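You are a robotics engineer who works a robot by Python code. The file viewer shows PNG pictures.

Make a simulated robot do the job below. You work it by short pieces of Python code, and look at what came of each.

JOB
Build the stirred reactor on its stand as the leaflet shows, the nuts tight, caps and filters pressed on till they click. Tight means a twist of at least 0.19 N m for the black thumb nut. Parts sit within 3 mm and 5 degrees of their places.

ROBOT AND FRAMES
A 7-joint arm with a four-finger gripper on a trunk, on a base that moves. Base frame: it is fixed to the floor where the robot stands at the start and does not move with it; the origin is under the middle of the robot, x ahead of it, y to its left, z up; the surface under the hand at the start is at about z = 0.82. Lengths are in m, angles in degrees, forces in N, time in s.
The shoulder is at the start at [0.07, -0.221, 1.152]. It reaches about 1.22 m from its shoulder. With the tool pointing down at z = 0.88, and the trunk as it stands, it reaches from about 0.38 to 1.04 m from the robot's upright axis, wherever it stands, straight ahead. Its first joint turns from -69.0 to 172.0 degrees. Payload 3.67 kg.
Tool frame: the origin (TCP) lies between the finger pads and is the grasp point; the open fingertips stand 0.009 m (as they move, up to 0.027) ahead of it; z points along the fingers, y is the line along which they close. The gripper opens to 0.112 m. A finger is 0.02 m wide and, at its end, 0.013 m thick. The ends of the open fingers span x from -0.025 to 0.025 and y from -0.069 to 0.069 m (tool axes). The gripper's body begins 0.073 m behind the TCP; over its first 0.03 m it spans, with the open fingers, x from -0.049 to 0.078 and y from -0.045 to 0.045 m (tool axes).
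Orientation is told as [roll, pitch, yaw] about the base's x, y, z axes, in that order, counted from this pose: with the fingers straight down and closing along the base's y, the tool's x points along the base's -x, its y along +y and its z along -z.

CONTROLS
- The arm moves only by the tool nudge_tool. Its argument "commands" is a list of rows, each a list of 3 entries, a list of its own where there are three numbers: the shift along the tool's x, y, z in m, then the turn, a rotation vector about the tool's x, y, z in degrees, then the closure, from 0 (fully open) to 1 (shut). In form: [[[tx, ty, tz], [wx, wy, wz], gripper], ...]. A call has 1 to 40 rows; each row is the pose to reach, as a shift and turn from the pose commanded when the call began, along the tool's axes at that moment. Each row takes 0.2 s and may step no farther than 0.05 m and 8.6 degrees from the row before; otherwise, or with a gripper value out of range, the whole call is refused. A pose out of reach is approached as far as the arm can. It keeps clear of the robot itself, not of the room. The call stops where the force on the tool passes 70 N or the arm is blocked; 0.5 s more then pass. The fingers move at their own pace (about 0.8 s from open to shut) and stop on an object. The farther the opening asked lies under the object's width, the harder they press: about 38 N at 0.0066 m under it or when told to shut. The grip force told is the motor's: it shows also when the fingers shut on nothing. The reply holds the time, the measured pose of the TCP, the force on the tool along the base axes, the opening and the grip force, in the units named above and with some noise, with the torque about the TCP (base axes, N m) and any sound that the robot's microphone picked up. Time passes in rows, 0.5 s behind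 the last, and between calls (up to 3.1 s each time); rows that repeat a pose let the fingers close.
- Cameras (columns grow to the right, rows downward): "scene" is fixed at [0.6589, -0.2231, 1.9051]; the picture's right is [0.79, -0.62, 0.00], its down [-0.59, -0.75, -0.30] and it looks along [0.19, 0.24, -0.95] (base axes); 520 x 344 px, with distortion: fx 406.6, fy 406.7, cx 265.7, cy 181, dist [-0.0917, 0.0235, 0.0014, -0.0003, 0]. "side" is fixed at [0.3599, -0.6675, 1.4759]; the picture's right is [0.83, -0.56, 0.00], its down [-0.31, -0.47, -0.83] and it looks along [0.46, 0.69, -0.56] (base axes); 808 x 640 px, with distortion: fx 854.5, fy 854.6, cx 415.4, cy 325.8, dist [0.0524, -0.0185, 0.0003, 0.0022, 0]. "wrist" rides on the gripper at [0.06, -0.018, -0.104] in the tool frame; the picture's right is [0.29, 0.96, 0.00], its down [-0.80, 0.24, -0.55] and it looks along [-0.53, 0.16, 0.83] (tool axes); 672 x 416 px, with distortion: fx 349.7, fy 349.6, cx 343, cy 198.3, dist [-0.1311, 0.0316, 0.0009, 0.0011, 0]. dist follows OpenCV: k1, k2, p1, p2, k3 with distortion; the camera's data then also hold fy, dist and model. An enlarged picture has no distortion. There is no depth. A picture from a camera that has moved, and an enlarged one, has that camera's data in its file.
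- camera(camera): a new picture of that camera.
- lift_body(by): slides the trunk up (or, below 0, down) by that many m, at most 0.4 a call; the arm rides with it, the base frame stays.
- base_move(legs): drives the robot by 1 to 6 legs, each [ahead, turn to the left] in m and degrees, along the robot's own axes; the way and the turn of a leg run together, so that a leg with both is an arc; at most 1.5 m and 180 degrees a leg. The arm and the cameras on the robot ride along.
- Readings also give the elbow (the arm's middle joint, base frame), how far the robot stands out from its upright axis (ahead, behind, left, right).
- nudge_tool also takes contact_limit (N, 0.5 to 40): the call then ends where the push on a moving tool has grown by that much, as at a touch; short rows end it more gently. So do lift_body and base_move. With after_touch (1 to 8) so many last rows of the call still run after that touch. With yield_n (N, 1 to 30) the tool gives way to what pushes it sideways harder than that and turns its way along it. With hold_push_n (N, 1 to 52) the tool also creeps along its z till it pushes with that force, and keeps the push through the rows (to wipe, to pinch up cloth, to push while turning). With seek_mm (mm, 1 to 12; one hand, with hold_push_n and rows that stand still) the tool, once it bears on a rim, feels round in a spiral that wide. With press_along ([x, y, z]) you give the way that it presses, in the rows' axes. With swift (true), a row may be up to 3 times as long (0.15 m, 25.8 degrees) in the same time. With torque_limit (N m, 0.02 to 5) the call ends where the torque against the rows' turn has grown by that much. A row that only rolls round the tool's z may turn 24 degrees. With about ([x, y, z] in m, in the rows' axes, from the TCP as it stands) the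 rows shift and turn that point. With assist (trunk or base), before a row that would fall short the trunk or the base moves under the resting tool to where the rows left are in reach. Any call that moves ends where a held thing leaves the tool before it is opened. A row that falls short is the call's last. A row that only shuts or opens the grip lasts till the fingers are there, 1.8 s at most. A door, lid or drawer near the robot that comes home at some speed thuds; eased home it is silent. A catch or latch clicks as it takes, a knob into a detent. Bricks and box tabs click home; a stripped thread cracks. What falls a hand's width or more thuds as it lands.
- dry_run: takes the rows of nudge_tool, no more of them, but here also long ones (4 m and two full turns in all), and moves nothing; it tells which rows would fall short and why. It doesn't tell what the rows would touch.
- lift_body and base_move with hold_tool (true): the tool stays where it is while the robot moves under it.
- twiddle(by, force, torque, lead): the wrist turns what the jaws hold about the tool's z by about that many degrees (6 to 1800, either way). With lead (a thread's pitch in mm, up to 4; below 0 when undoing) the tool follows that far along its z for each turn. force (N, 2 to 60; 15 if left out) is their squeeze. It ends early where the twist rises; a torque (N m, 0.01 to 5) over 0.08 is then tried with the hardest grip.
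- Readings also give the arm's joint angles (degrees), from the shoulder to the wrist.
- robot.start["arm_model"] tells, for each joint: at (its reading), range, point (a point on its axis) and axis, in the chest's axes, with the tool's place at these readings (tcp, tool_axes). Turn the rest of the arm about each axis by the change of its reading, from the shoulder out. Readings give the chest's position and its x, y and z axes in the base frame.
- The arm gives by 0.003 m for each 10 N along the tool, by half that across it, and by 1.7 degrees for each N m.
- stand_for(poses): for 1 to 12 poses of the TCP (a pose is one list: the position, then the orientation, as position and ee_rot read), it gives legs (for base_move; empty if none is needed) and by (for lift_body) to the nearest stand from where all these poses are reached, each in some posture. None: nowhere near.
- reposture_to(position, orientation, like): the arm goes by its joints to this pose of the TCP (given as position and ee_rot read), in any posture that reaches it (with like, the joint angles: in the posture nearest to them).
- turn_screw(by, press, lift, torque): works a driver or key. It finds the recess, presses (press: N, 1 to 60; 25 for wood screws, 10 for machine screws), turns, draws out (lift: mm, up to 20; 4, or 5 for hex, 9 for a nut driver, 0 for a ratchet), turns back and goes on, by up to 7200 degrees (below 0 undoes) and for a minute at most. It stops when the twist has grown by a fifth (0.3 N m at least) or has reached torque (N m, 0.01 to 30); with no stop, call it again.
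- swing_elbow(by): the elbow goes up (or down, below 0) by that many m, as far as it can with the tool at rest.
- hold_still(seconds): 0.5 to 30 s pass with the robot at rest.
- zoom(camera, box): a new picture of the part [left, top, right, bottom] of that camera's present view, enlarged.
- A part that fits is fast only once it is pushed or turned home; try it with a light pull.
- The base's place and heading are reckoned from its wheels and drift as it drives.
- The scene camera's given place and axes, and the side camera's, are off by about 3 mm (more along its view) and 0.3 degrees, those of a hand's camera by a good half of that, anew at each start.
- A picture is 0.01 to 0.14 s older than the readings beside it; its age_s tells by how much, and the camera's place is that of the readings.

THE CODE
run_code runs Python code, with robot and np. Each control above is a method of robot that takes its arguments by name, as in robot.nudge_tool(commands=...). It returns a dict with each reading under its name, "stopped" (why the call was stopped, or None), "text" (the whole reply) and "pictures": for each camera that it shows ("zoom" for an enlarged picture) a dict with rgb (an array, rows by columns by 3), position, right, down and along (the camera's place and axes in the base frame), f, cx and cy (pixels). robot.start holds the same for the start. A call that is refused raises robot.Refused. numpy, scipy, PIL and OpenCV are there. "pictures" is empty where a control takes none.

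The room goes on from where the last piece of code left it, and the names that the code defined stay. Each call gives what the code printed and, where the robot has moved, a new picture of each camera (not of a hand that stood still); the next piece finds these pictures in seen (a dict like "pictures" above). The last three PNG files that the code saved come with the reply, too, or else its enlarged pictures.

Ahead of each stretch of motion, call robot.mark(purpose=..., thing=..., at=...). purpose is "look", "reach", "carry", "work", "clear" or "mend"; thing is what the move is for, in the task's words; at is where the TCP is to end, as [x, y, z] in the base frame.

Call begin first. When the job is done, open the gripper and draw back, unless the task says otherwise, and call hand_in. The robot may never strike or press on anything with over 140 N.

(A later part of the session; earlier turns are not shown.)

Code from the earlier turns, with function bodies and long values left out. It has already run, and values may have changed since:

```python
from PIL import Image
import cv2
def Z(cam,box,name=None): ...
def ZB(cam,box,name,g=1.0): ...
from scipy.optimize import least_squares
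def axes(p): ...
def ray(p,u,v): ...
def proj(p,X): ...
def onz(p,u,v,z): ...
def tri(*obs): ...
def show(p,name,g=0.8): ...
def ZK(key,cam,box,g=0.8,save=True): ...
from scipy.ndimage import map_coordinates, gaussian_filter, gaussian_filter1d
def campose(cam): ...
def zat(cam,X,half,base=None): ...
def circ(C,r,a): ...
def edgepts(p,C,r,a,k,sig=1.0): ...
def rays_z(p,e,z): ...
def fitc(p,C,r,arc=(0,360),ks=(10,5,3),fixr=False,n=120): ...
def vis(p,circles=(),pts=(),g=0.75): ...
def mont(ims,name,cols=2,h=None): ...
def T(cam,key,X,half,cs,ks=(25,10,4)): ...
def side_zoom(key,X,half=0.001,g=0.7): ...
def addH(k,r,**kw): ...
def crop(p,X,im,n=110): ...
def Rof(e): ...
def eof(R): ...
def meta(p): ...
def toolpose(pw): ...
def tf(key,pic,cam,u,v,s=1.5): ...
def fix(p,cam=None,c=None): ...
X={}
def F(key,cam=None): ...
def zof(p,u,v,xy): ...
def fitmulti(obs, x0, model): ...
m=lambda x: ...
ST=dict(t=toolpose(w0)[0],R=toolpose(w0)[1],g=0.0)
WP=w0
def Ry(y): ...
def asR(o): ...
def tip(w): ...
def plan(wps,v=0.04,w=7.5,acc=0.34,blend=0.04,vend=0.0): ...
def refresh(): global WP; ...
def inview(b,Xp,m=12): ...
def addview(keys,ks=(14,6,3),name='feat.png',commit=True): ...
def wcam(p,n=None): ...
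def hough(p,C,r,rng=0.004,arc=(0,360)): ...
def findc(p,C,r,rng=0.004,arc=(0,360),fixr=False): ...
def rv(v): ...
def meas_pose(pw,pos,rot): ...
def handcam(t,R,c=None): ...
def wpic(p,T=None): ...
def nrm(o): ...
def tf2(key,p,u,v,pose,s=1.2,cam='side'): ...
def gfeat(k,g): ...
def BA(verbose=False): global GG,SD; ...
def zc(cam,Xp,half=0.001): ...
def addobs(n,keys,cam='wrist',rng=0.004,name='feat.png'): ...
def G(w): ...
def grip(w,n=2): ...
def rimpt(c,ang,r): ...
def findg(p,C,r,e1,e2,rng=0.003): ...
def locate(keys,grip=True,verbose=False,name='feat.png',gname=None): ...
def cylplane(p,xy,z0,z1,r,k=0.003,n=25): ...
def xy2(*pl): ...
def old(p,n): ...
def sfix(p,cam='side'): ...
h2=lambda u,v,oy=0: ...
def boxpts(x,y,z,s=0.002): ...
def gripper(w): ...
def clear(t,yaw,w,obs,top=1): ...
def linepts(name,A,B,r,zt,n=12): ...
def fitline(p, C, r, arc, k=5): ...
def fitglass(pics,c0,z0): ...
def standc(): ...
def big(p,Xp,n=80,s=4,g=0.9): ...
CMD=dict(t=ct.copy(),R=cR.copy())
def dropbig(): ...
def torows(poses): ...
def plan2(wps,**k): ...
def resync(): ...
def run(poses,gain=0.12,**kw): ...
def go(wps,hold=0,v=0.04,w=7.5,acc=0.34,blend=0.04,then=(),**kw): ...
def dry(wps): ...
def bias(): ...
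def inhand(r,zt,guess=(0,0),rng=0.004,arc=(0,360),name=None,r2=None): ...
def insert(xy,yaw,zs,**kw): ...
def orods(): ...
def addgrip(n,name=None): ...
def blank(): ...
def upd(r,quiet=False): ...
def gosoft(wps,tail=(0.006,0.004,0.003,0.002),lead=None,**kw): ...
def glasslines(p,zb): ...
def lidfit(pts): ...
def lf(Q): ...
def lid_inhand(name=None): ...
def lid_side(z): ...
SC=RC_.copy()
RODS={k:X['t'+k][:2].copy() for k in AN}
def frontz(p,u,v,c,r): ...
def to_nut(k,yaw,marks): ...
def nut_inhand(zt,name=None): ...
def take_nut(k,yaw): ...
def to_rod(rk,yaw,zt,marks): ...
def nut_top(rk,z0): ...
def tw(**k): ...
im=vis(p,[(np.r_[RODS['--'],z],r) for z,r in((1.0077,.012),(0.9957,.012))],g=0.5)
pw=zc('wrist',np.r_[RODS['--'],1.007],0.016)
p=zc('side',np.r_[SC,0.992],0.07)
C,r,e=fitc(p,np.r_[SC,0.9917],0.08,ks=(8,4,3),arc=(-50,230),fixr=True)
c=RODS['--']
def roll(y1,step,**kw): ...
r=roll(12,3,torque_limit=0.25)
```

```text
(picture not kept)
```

```python
def regrip(y1,wopen=0.030,wshut=0.016,dz=0.0,dxy=(0,0)):
    y0=eof(CMD['R'])[2]; d=y1-y0; n=max(1,int(np.ceil(abs(d)/22))); t=CMD['t']+[dxy[0],dxy[1],dz]
    Rz=lambda a:CMD['R']@rv(np.radians([0,0,-a]))
    ps=[(CMD['t'].copy(),CMD['R'].copy(),G(wopen))]+[(t,Rz(d*(i+1)/n),G(wopen)) for i in range(n)]
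    ps+=[(t,Rz(d),G(wshut))]*2
    return run(ps,gain=0)
regrip(62,dxy=(0.0004,-0.0004))
r=roll(11,2.5,torque_limit=0.25); blank()
```

```text
t 261.0 tcp [ 0.7106 -0.0583  1.0289] rot [ 0.1  -0.1  62.02] d [ 1.3 -0.3  1.4] F [-1.6, 2.1, 0.2] T [-0.06, -0.05, 0.09] w 0.0226 gf 37.6 stop None
    ['mean force: [-0.18, 1.16, 0.36]']
    err [0.1 0.9 0.1] [0.15 0.05 0.02]
t 265.4 tcp [ 0.7106 -0.0583  1.0288] rot [ 0.13 -0.02 11.46] d [-0.4 -0.9 -0.9] F [-1.4, 0.8, 0.4] T [0.0, -0.01, 0.12] w 0.0226 gf 35.3 stop None
at 265 s; pictures: scene, wrist, side, none.png
```

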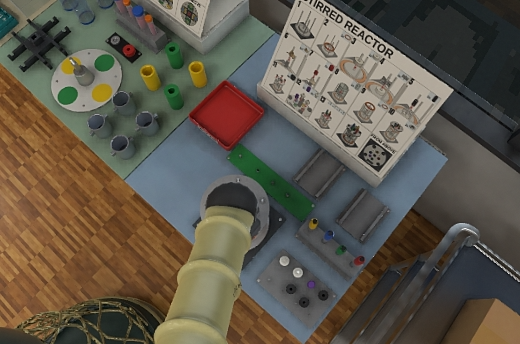

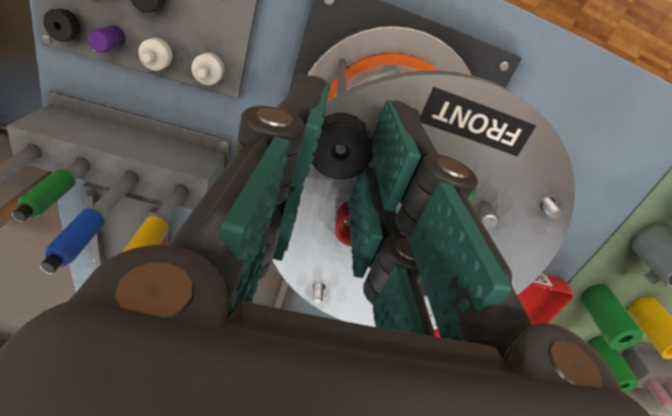

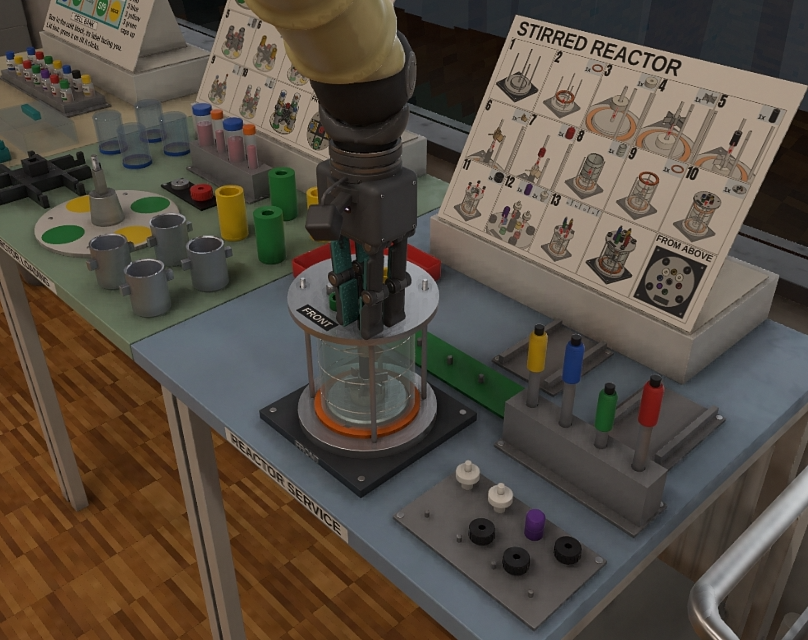

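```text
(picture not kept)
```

```python
def nutpic():
    p=zat('wrist',ST['t']+ST['R']@[0,0,0.0215],0.015,WP); return vis(p,g=0.45)
a=nutpic()
regrip(62); b=nutpic()
r=roll(52,2.0,torque_limit=0.19); c_=nutpic()
mont([a,b,c_],'a.png')
```

```text
t 267.8 tcp [ 0.7096 -0.0585  1.0292] rot [ 0.12 -0.07 61.99] d [-1.3 -1.2  0.5] F [-0.6, 1.6, 0.6] T [0.06, -0.05, 0.05] w 0.0223 gf 29.0 stop None
    ['mean force: [1.25, 0.52, -0.06]']
    err [-0.8  0.7  0.5] [ 0.13  0.08 -0.01]
t 269.2 tcp [ 0.7096 -0.0585  1.0286] rot [-0.02 -0.02 52.21] d [-1.5 -1.2 -0.7] F [-1.6, 0.7, -0.9] T [-0.04, 0.02, 0.12] w 0.0223 gf 29.5 stop None
at 269 s; pictures: scene, wrist, side, a.png
```

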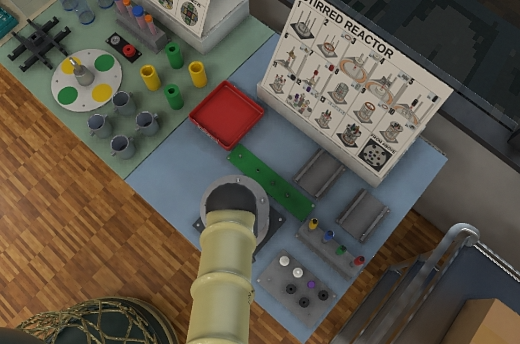

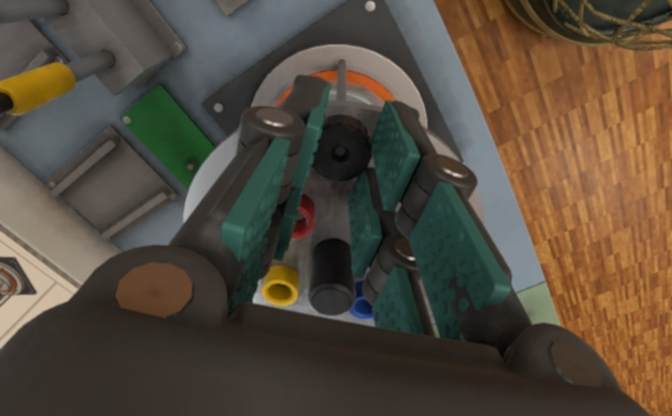

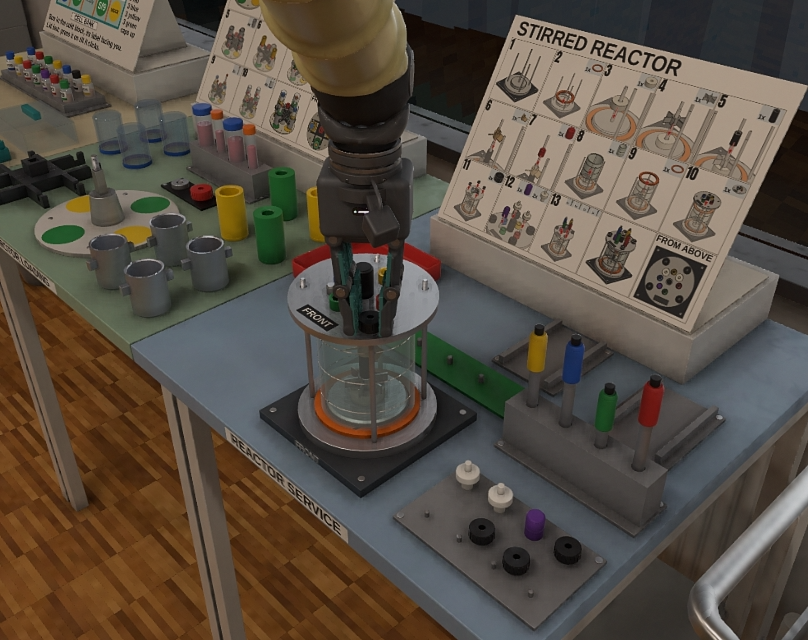

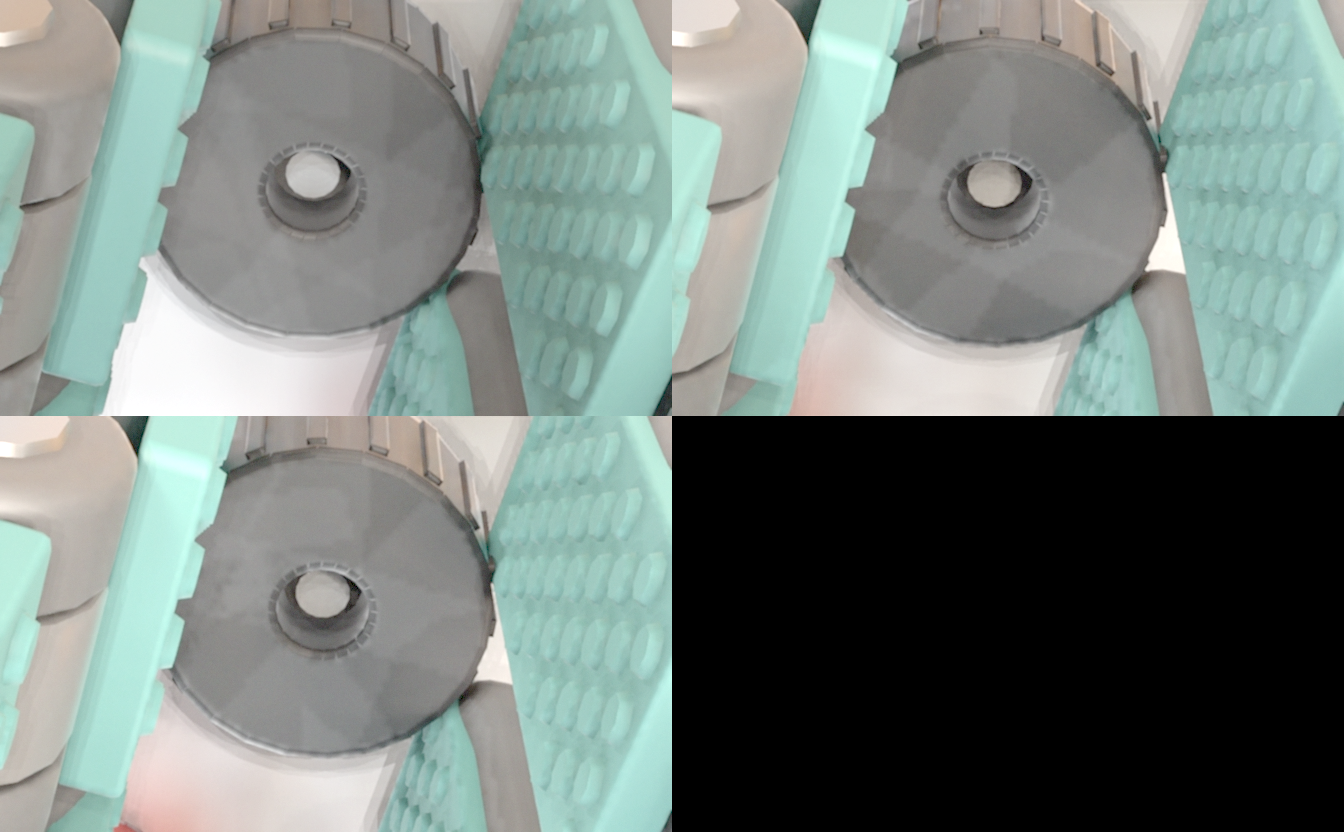

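```python
def nutdepth():
    C0=ST['t']+ST['R']@[0,0,0.0215]; p=zc('wrist',C0,0.005); C,r,e=findc(p,C0,0.00335,0.003)
    best=None
    C1=np.r_[C[:2],C[2]-0.003]; C2,r2,e2=findc(p,C1,0.0019,0.001); u=proj(p,C2)[0]
    d=C[2]-zof(p,u[0],u[1],C); print('rod tip below nut top mm',round(d*1000,2),round(r*2000,2),round(r2*2000,2),round(e2,3)); return vis(p,[(C,r),(C2,r2)],g=0.5)
a=nutdepth()
r=roll(11,2.5,torque_limit=0.13); b=nutdepth(); mont([a,b,nutpic()],'a.png')
```

```text
rod tip below nut top mm 3.03 6.65 3.99 0.01
t 273.0 tcp [ 0.7102 -0.0583  1.0283] rot [-0.06  0.08 11.21] d [-0.1 -1.2 -1.2] F [-0.9, 1.3, -0.6] T [-0.02, -0.01, 0.11] w 0.0223 gf 28.8 stop None
rod tip below nut top mm 3.0 6.7 3.97 0.014
at 273 s; pictures: scene, wrist, side, a.png
```

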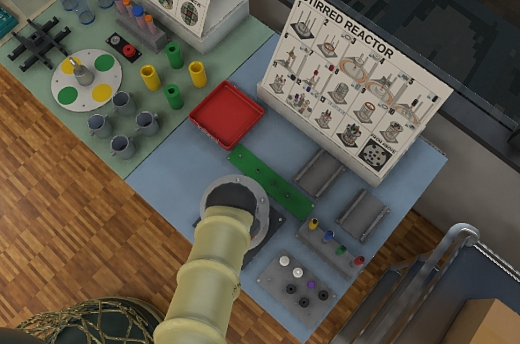

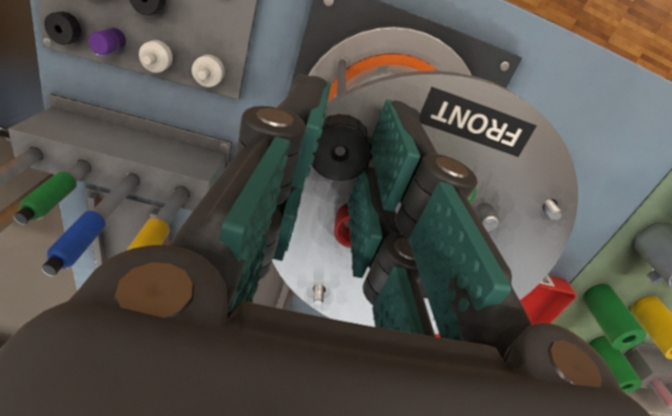

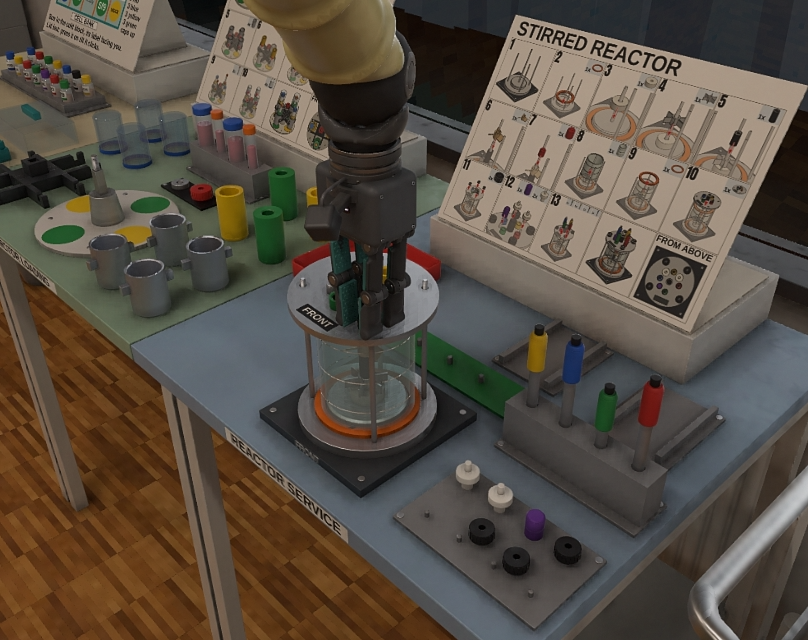

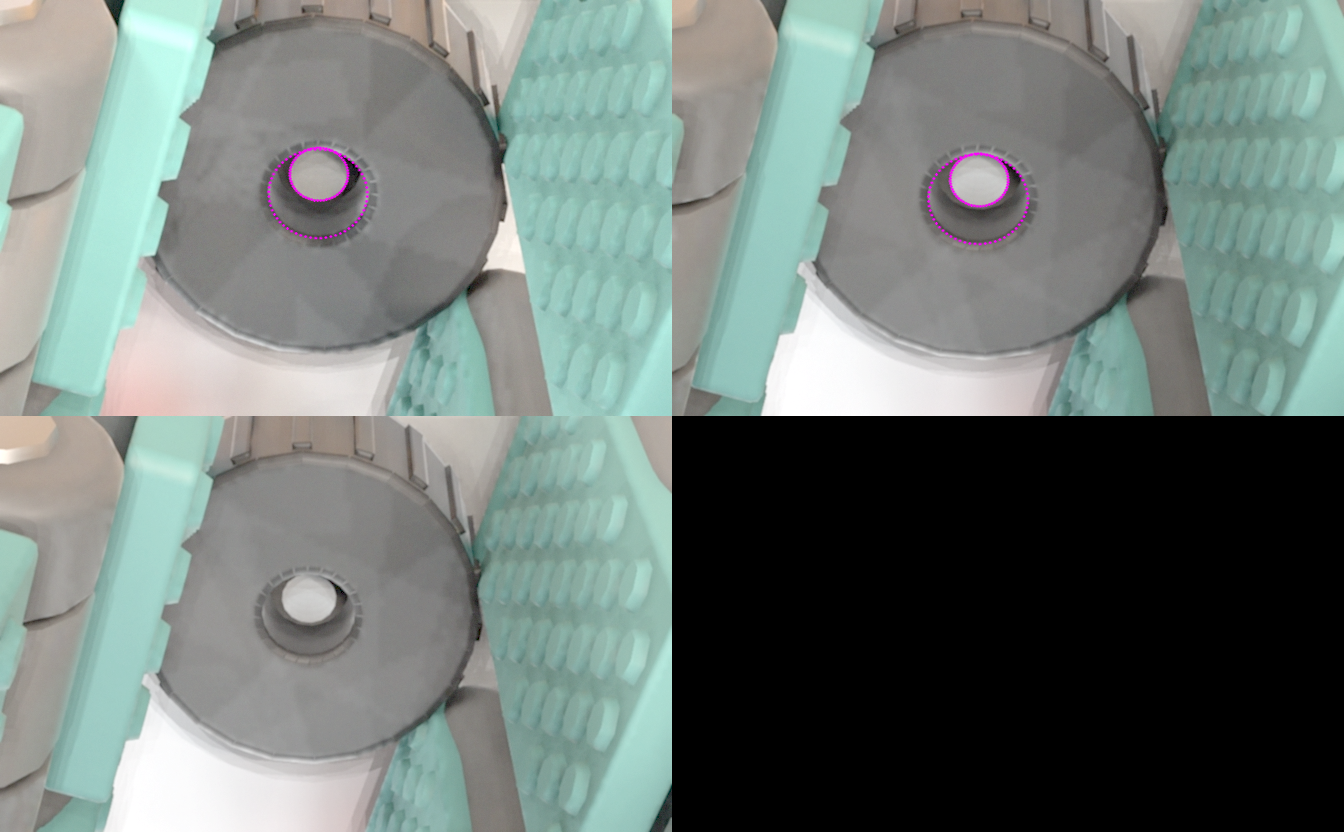

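```python
C,r,e=findc(pw,np.r_[RODS['--'],1.007],0.00335,0.003); C2,r2,e2=findc(pw,np.r_[C[:2],C[2]-0.003],0.0019,0.001); u=proj(pw,C2)[0]; print('depth at 252 s',(C[2]-zof(pw,u[0],u[1],C))*1000)
regrip(63,wshut=0.014); a=nutdepth()
r=roll(37,2.0,torque_limit=0.2); b=nutdepth()
if not r['stopped']: r=roll(11,2.0,torque_limit=0.13)
c_=nutdepth(); mont([a,b,c_],'a.png')
```

```text
depth at 252 s 3.3371554604966214
t 275.5 tcp [ 0.7097 -0.0586  1.0277] rot [ 0.12  0.15 63.13] d [-0.2 -1.3 -0.9] F [-5.7, -0.8, 1.1] T [-0.03, 0.0, -0.01] w 0.0224 gf 37.5 stop None
    ['mean force: [-5.06, 0.02, 0.21]']
rod tip below nut top mm 2.94 6.72 4.04 0.012
t 279.1 tcp [ 0.7095 -0.0587  1.028 ] rot [ 0.17  0.16 37.33] d [-0.5 -1.3 -0.1] F [-2.3, 1.8, -5.0] T [0.02, 0.01, 0.14] w 0.0224 gf 37.3 stop None
rod tip below nut top mm 2.9 6.72 4.02 0.01
t 282.2 tcp [ 0.7101 -0.059   1.0271] rot [ 0.12  0.18 11.41] d [ 0.6 -1.9 -1.7] F [-2.6, -3.0, -0.8] T [0.02, -0.01, 0.15] w 0.0224 gf 37.5 stop None
rod tip below nut top mm 2.9 6.75 4.01 0.018
at 282 s; pictures: scene, wrist, side, a.png
```

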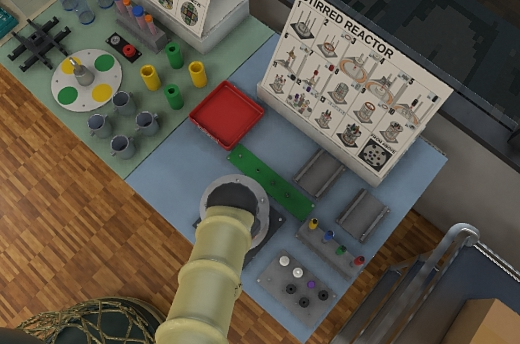

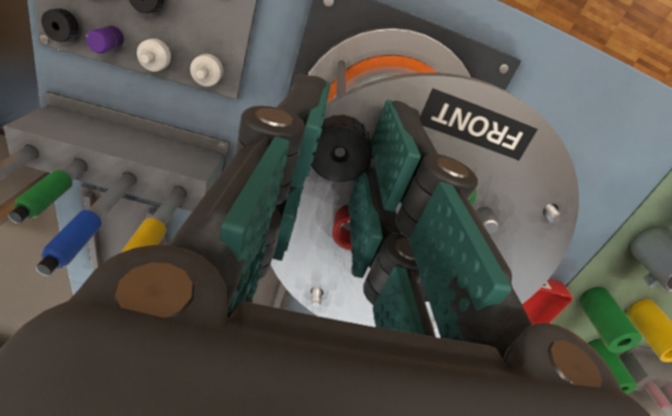

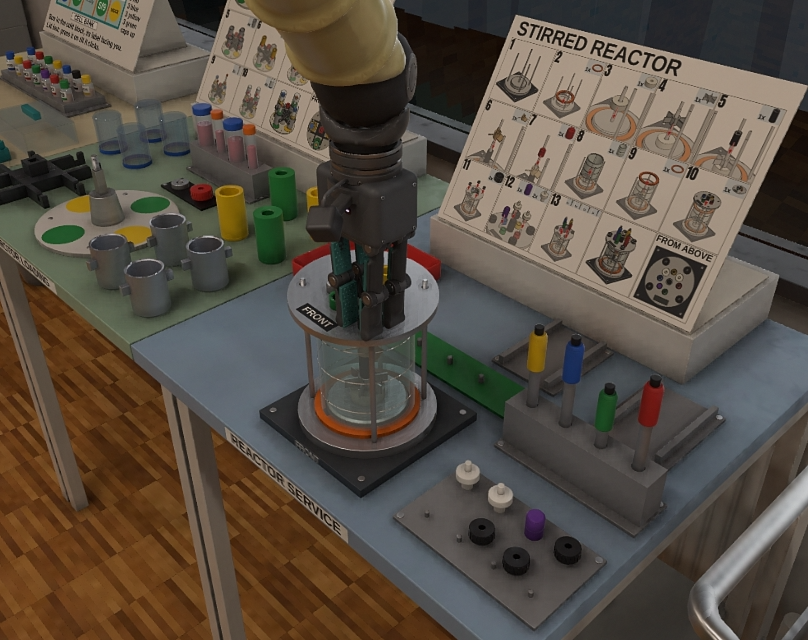

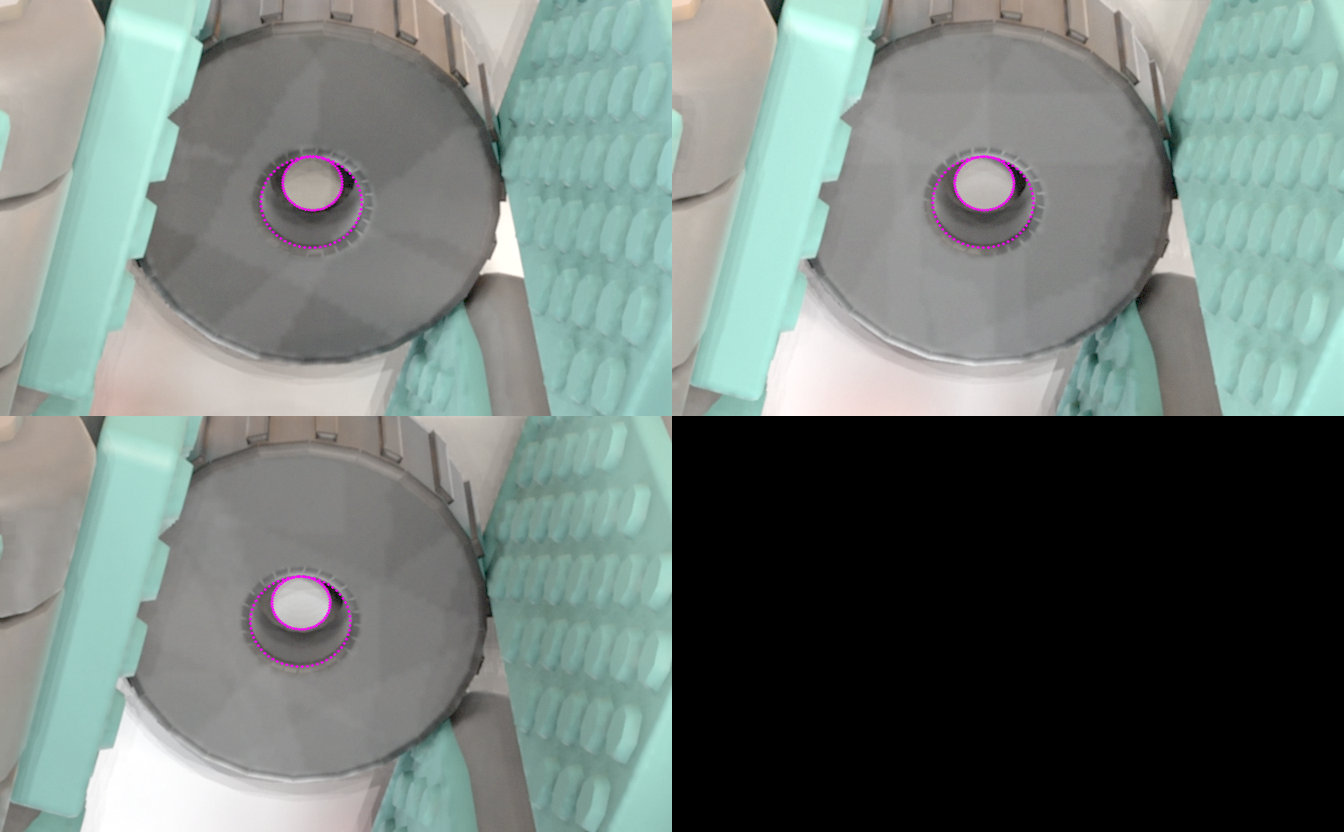

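```python
p=zc('side',np.r_[SC,0.992],0.07); Image.fromarray(vis(p,[(np.r_[SC+[0,0.0003],0.9918],0.08)],g=0.7)).save('a.png')
def lidplane(p,arc=(-50,230),x0=(0,0,0.9918)):
    x=np.array([x0[0],x0[1],x0[2]]); a=np.radians(np.linspace(*arc,200))
    im=p.setdefault('_f',gaussian_filter(p['rgb'].astype(float),(1,1,0)))
    def model(x,a): 
        dx,dy=0.08*np.cos(a),0.08*np.sin(a); return np.c_[SC[0]+dx,SC[1]+dy,x[2]+x[0]*dx+x[1]*dy]
    for k in(30,12,4):
        uv=proj(p,model(x,a)); t=proj(p,model(x,a+1e-3))-uv; t/=np.linalg.norm(t,axis=1)[:,None]; n=np.c_[t[:,1],-t[:,0]]; s=np.arange(-k,k+.01,.25)
        q=uv[:,None]+s[None,:,None]*n[:,None]; pr=np.stack([map_coordinates(im[...,c],[q[...,1],q[...,0]],order=1,mode='nearest') for c in range(3)],-1)
        g=np.linalg.norm(gaussian_filter1d(pr,2,axis=1,order=1),axis=-1); e=uv+s[g.argmax(1)][:,None]*n
        o=least_squares(lambda x:((proj(p,model(x,a))-e)*n).sum(1),x,loss='cauchy',f_scale=1.,x_scale=[.01,.01,.001]); x=o.x
    print('lid tilt deg (up toward +x,+y)',np.degrees(x[:2]),'centre z',x[2],'res px',np.median(np.abs(o.fun)),{k:round(float(x[2]+np.dot(x[:2],v-SC)),4) for k,v in RODS.items()}); return x
x=lidplane(p)
```

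```text
lid tilt deg (up toward +x,+y) [1.46   4.5023] centre z 0.9954580681893295 res px 0.2504533664565706 {'--': 0.99, '-+': 0.9979, '+-': 0.9949, '++': 1.0003}
at 282 s; pictures: a.png
```

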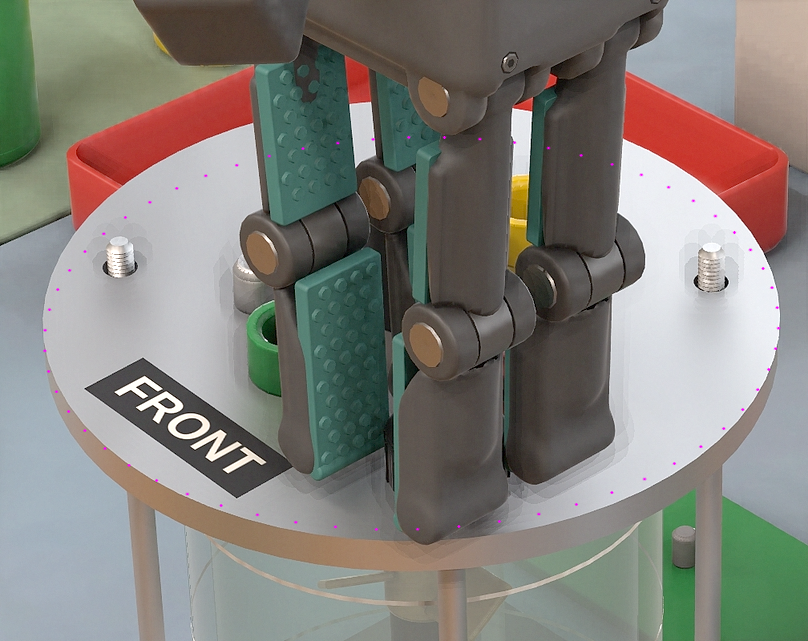

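```python
robot.mark(purpose='mend',thing='black thumb nut',at=[*RODS['--'],1.029])
def lidcheck(x0=(0,0,0.9918),name=None):
    p=zc('side',np.r_[SC,0.992],0.07); x=lidplane(p,x0=x0)
    if name: Image.fromarray(vis(p,[(np.r_[SC,0.9919],0.08)],g=0.7)).save(name)
    return x
for i in range(4):
    roll(63,9)
    if i<3: regrip(11,dxy=(-0.0002,0) if i==0 else (0,0))
a=nutdepth(); x=lidcheck(name='a.png')
```

```text
t 283.8 tcp [ 0.71   -0.0588  1.0277] rot [ 0.02  0.05 62.88] d [ 0.5 -1.6 -1.1] F [-2.8, 1.4, -3.0] T [0.04, -0.05, -0.08] w 0.0224 gf 37.4 stop None
t 287.1 tcp [ 0.71   -0.0587  1.0281] rot [-0.01  0.01 10.84] d [0.5 0.  0.2] F [1.4, -1.8, -0.8] T [-0.04, -0.02, 0.02] w 0.0221 gf 34.9 stop None
    ['mean force: [0.84, -0.97, 0.04]']
    err [-0.3  0.5 -0.7] [ 0.01  0.01 -0.16]
t 288.8 tcp [ 0.71   -0.0587  1.0284] rot [-0.09  0.03 63.06] d [1.1 0.1 0.6] F [-2.0, 1.3, 1.6] T [-0.02, -0.06, -0.1] w 0.0221 gf 34.6 stop None
t 291.4 tcp [ 0.7105 -0.0588  1.0282] rot [ 0.09  0.02 11.37] d [0.6 0.2 0.8] F [2.6, -2.1, 0.9] T [-0.04, -0.04, 0.08] w 0.0228 gf 36.8 stop None
    ['mean force: [0.45, -1.8, 0.37]']
t 293.0 tcp [ 0.7095 -0.0588  1.0284] rot [-0.03  0.21 63.09] d [-0.7 -0.6  1. ] F [-2.0, 3.4, -0.5] T [-0.07, -0.08, -0.07] w 0.0224 gf 35.7 stop None
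t 295.4 tcp [ 0.7103 -0.0591  1.0289] rot [-0.07 -0.14 10.89] d [-0.5  0.6 -0.1] F [2.3, -2.3, 0.1] T [-0.03, -0.02, 0.01] w 0.0228 gf 37.9 stop None
    ['mean force: [1.68, -0.64, 0.9]']
t 297.0 tcp [ 0.71   -0.0584  1.029 ] rot [-0.04 -0.18 63.19] d [-0.  -0.2 -1.1] F [-3.7, 4.7, -0.4] T [0.02, 0.02, -0.03] w 0.0228 gf 36.8 stop None
rod tip below nut top mm 3.29 6.66 3.95 0.013
lid tilt deg (up toward +x,+y) [ 0.113  -0.0164] centre z 0.9920654154998891 res px 0.2586831631336212 {'--': 0.992, '-+': 0.992, '+-': 0.9922, '++': 0.9921}
at 297 s; pictures: scene, wrist, side, a.png
```

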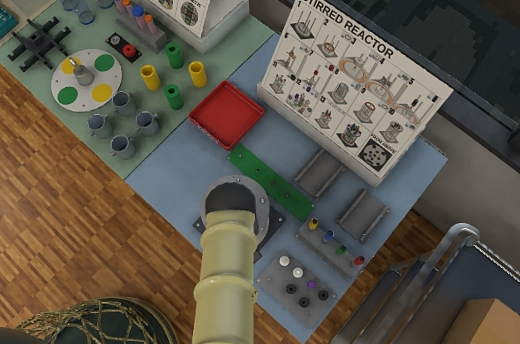

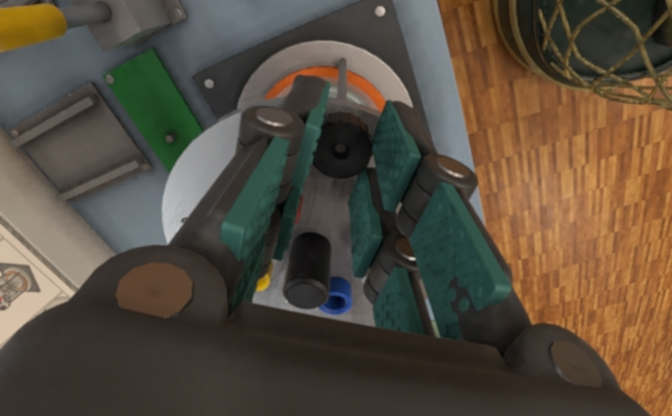

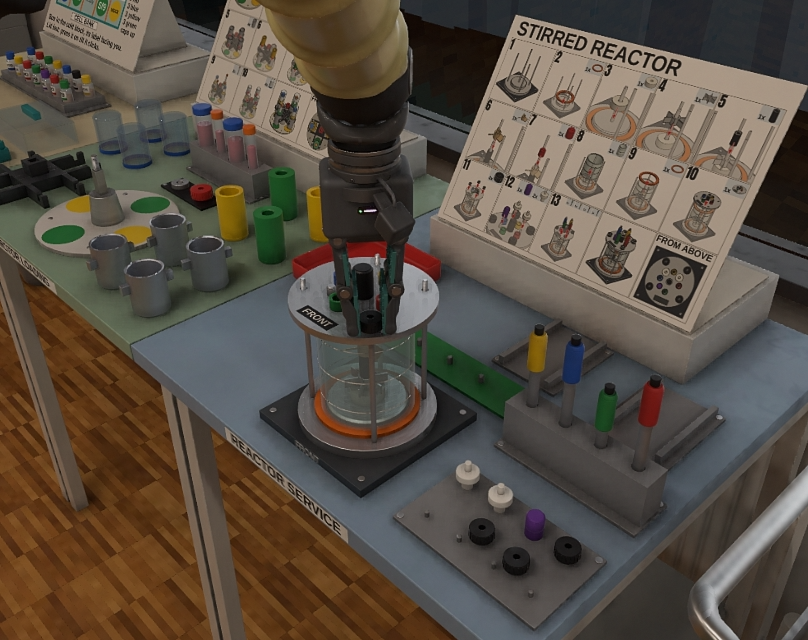

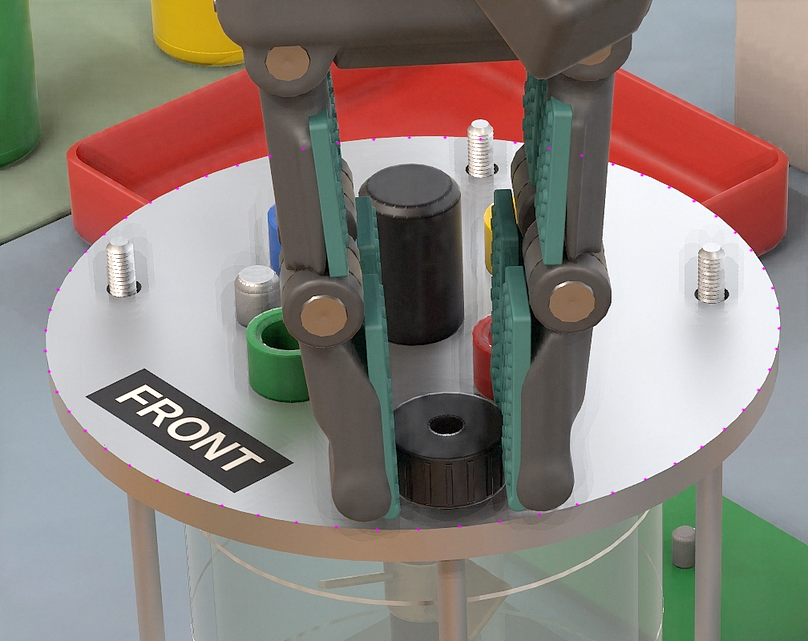

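```python
robot.mark(purpose='clear',thing='black thumb nut',at=[*RODS['--'],1.078])
grip(0.031,1); CMD['t']=0.5*(CMD['t']+ST['t'])
to_nut('n2',12,['n2','n3','n4','scr','rack','sc--'])
def take_nut(k,yaw):
    CMD['t']=CMD['t']+0.8*bias()
    go([([*X[k][:2],0.863],yaw,None)],v=0.007,acc=0.6,then=[G(0.0175)]*2)
    return nut_inhand(0.0225)
blank()
```

```text
t 297.9 tcp [ 0.7102 -0.0589  1.0289] rot [-0.04 -0.2  63.21] d [-0.  -0.2 -1.1] F [-0.4, -0.1, -0.7] T [0.0, -0.04, -0.01] w 0.0302 gf 0.0 stop None
    ['mean force: [-0.21, 0.51, 0.08]']
t 301.8 tcp [ 0.7348 -0.2197  0.8793] rot [ 0.04  0.36 11.95] d [ 0.7 -0.7 -1.3] F [-0.1, 0.0, 0.2] T [0.0, 0.03, -0.01] w 0.0302 gf 0.1 stop None
    err [-0.4  0.2  0.3] [-0.04  0.36 -0.05]
n2 [-0.95  0.49  0.  ] 6.7 0.016 True | n3 [-0.97  0.71  0.  ] 6.7 0.021 True | n4 [-1.29  0.74  0.  ] 6.6 0.016 True | scr [-0.55  0.22  0.  ] 7.5 0.037 True | rack [-0.66 -3.91  0.  ] 7.7 0.149 False | sc-- [-0.49  0.03  0.  ] 7.6 0.031 True | 
side screws 4 [4.7 0.7]
cost 97.1 n 283 wrist [ 1.7909 -0.37    0.7147] [-0.2199 -0.0968 -0.0889] sd [0.09 0.36 0.55]
plate screw [ 0.8375 -0.122   0.8258] pose errs {29: [np.float64(0.5), np.float64(-0.4), np.float64(0.2)], 30: [np.float64(0.0), np.float64(0.0), np.float64(0.4)], 31: [np.float64(0.2), np.float64(0.4), np.float64(0.2)], 32: [np.float64(0.4), np.float64(-0.6), np.float64(0.5)]}
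tool [ 0.7352 -0.2203  0.8797] [ 0.06  0.24 11.97]
bias [ 0.1195 -0.4257  0.6757] nut in tool [-0.13    0.4263 38.771 ]
at 302 s; pictures: scene, wrist, side, none.png
```

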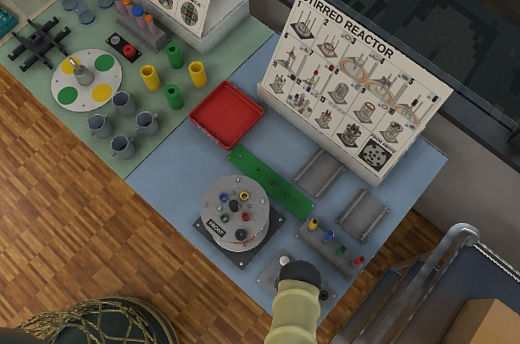

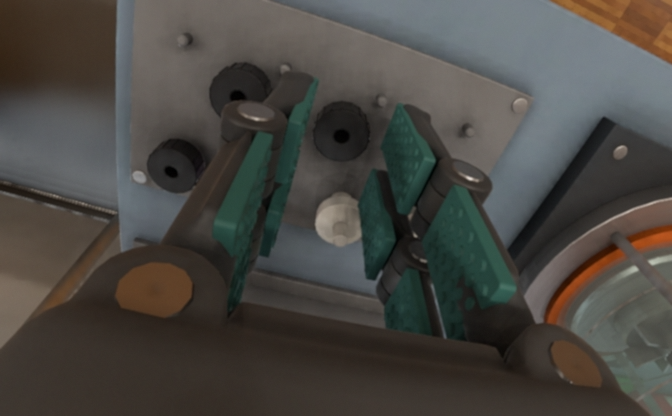

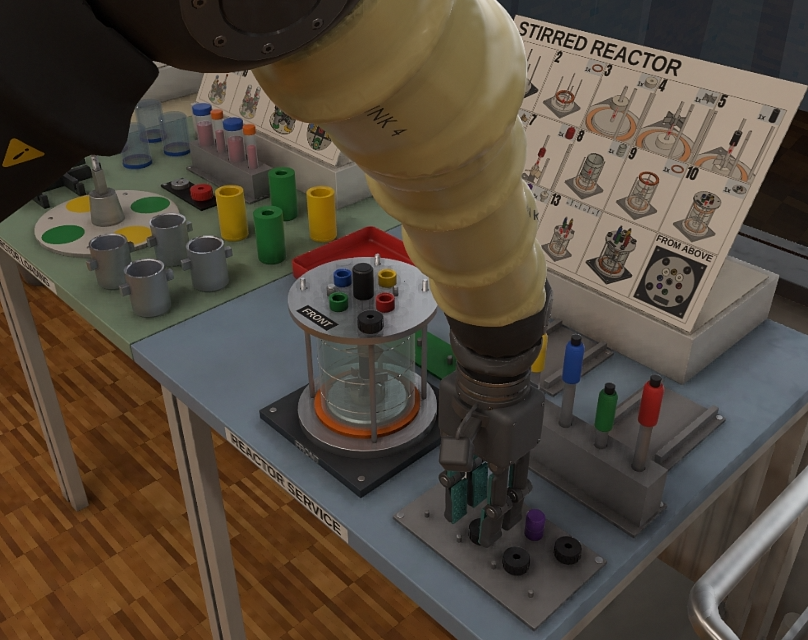

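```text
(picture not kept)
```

```python
zt=take_nut('n2',12)
if 0.018<ST['w']<0.026: to_rod('++',100,zt,['t+-','t-+','sc-+','sc++','strip0','sc+-'])
```

```text
t 303.5 tcp [ 0.7355 -0.2197  0.8634] rot [-0.18  0.03 12.  ] d [-0.8 -0.   0.7] F [0.6, -1.3, 1.2] T [0.02, 0.02, 0.0] w 0.0221 gf 21.8 stop None
    ['mean force: [-0.41, 0.02, 0.19]']
    err [0.4 0.2 0.4] [-0.19 -0.01 -0.  ]
nut top in tool [-0.03 -0.11 22.03] hole 6.74 0.02
t 308.4 tcp [0.7844 0.0495 1.0467] rot [ 0.2  -0.04 99.8 ] d [ 1.1 -0.7  0.4] F [-0.7, 0.4, -0.8] T [0.03, 0.0, 0.02] w 0.0221 gf 21.4 stop None
    err [ 0.6  1.2 -1.6] [ 0.01  0.2  -0.2 ]
t-+ [ 0.9  -0.09  0.  ] 3.9 0.017 True | sc-+ [ 1.12 -1.69  0.  ] 7.5 0.106 False | strip0 [-1.42  1.12  0.  ] 7.5 0.151 False | 
side screws 3 [-4.1 -2.9]
cost 99.2 n 287 wrist [ 1.7904 -0.3804  0.6797] [-0.2211 -0.0967 -0.0906] sd [0.09 0.36 0.55]
plate screw [ 0.8375 -0.122   0.8258] pose errs {30: [np.float64(0.0), np.float64(0.0), np.float64(0.3)], 31: [np.float64(0.2), np.float64(0.4), np.float64(0.1)], 32: [np.float64(0.5), np.float64(-0.6), np.float64(0.4)], 33: [np.float64(-0.5), np.float64(0.0), np.float64(0.6)]}
tool [0.7839 0.0496 1.0472] [ 0.19 -0.01 99.81]
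bias [-0.0166  1.0711 -0.8076] off [-0.0724  1.1991  5.0056]
at 308 s; pictures: scene, wrist, side, a.png
```

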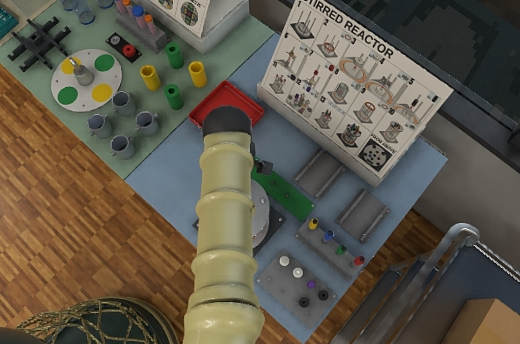

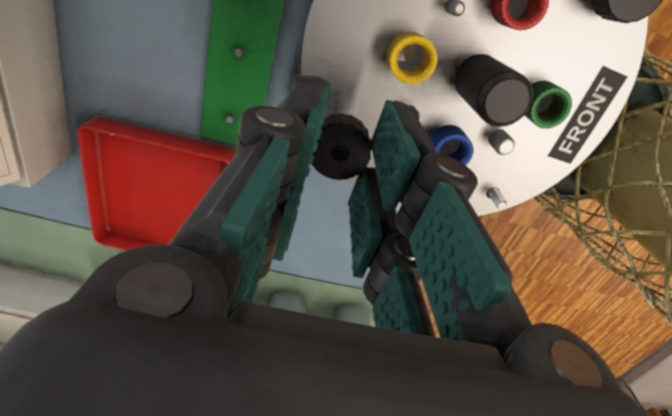

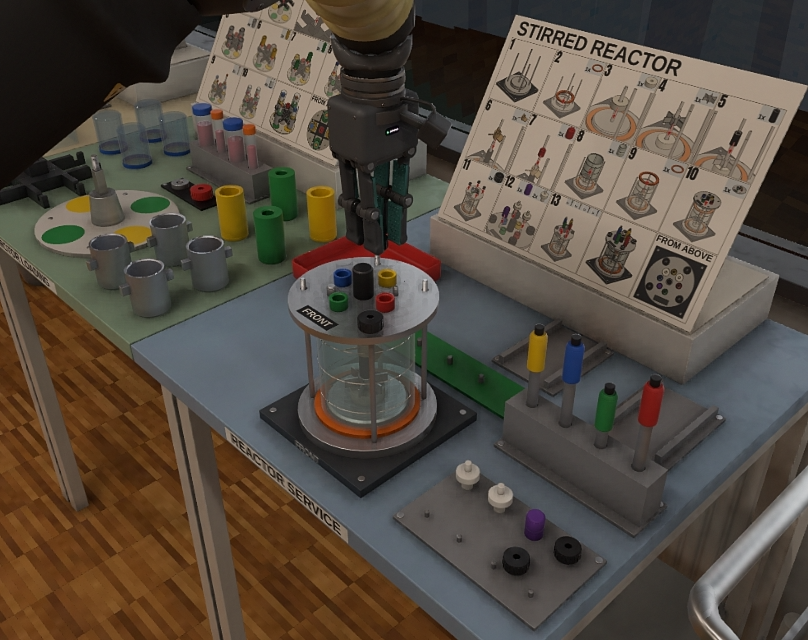

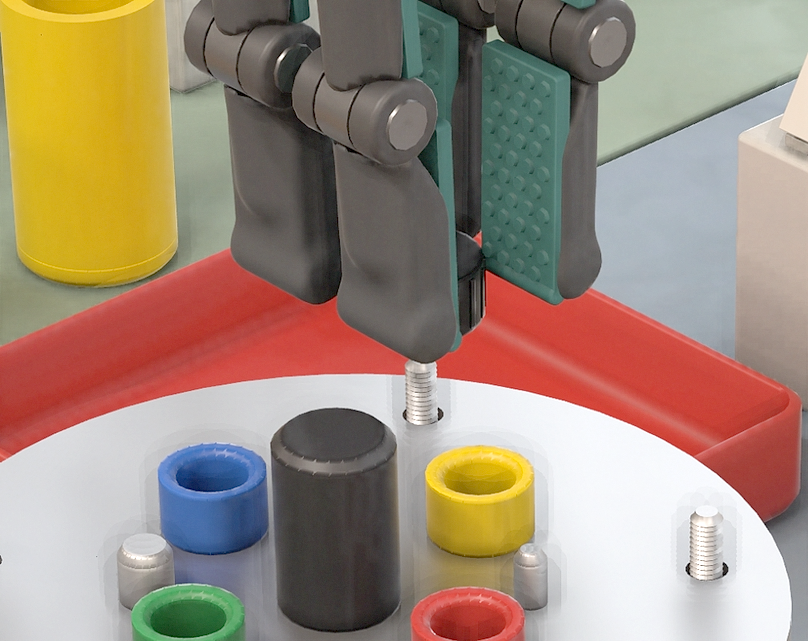

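```python
def set_nut(rk,yaw,gain=0.8):
    CMD['t']=CMD['t']+gain*bias(); z=ST['t'][2]
    r=insert(RODS[rk],yaw,[z-0.002,z-0.004,z-0.0065,z-0.009,1.036,1.0345,1.033,1.032,1.031,1.030,1.029],contact_limit=4)
    return r
def nutdepth(d0=0.003):
    C0=ST['t']+ST['R']@[0,0,ST['t'][2]-1.0042-d0]; p=zc('wrist',C0,0.005); C,r,e=findc(p,C0,0.00335,0.003)
    # nut top relative to the tool from the V centring, then the rod tip inside the bore
    o,d=ray(p,*proj(p,C)[0]); oo=ST['R'].T@(o-ST['t']); dd=ST['R'].T@d; s=-np.dot(oo[:2],dd[:2])/np.dot(dd[:2],dd[:2]); zt=(oo+s*dd)[2]
    C1=np.r_[C[:2],C[2]-d0]; C2,r2,e2=findc(p,C1,0.0019,0.0012); u=proj(p,C2)[0]; dep=C[2]-zof(p,u[0],u[1],C)
    print('rod tip below nut top mm',round(dep*1000,2),'fit',round(r2*2000,2),round(e2,3),'| grip depth mm',round((0.0267-zt)*1000,2),'tips z by nut',round(1.0042+dep-(0.0267-zt),4))
    ST['dep']=dep; ST['zt']=zt; return vis(p,[(C,r),(C2,r2)],g=0.5)
set_nut('++',100); n=locate(['t-+'],name=None); a=nutdepth(0.006); mont([a],'a.png'); print(ST['r']['text'])
```

```text
t 310.6 tcp [0.7844 0.048  1.034 ] rot [ 0.16  0.08 99.81] d [ 1.1 -0.3 -0. ] F [-1.4, -1.6, 0.2] T [-0.02, 0.01, 0.0] w 0.0221 gf 21.2 stop stopped in row 9: the force on the tool changed by as much as was asked; the commanded pose now lies on the row's line, as far along as the tool got
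    ["stopped in row 9: the force on the tool changed by as much as was asked; the commanded pose now lies on the row's line, as far along as the tool got"]
t-+ [-0.34  0.01  0.  ] 4.0 0.024 True | 
side screws 3 [-4.3  6.5]
cost 102.1 n 291 wrist [ 1.7894 -0.3734  0.6937] [-0.2188 -0.0982 -0.0862] sd [0.09 0.36 0.55]
plate screw [ 0.8375 -0.122   0.8258] pose errs {31: [np.float64(0.2), np.float64(0.4), np.float64(0.2)], 32: [np.float64(0.5), np.float64(-0.6), np.float64(0.5)], 33: [np.float64(-0.5), np.float64(0.0), np.float64(0.6)], 34: [np.float64(-0.6), np.float64(0.3), np.float64(-1.0)]}
tool [0.7838 0.0483 1.033 ] [ 0.14  0.08 99.8 ]
rod tip below nut top mm 5.95 fit 3.72 0.055 | grip depth mm 4.02 tips z by nut 1.0061
time: 310.6
position: [0.7838, 0.0481, 1.034]
ee_rot: [0.2, 0.1, 99.7]
contact_force: [-1.4, -1.6, 0.2]
ft_torque: [-0.02, 0.01, 0.0]
width: 0.0221
grip_force: 21.2
joint angles: [125.3, 11.8, 50.2, 88.1, -50.5, -65.8, -45.0]
elbow: [0.5014, -0.299, 1.4326]
joints allow a turn about the tool's z of: [190.0, -130.0]
trunk travel left (down, up): [-0.602, 0.238]
robot x, y, heading: [0.0018, 0.0009, 0.1]
stands out: [0.848, 0.28, 0.3, 0.392]
chest position: [0.0007, -0.0007, 1.1527]
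chest axes: [[1.0, -0.0001, -0.0002], [0.0001, 1.0, 0.0003], [0.0002, -0.0003, 1.0]]
stopped in row 9: the force on the tool changed by as much as was asked; the commanded pose now lies on the row's line, as far along as the tool got
at 311 s; pictures: scene, wrist, side, a.png
```

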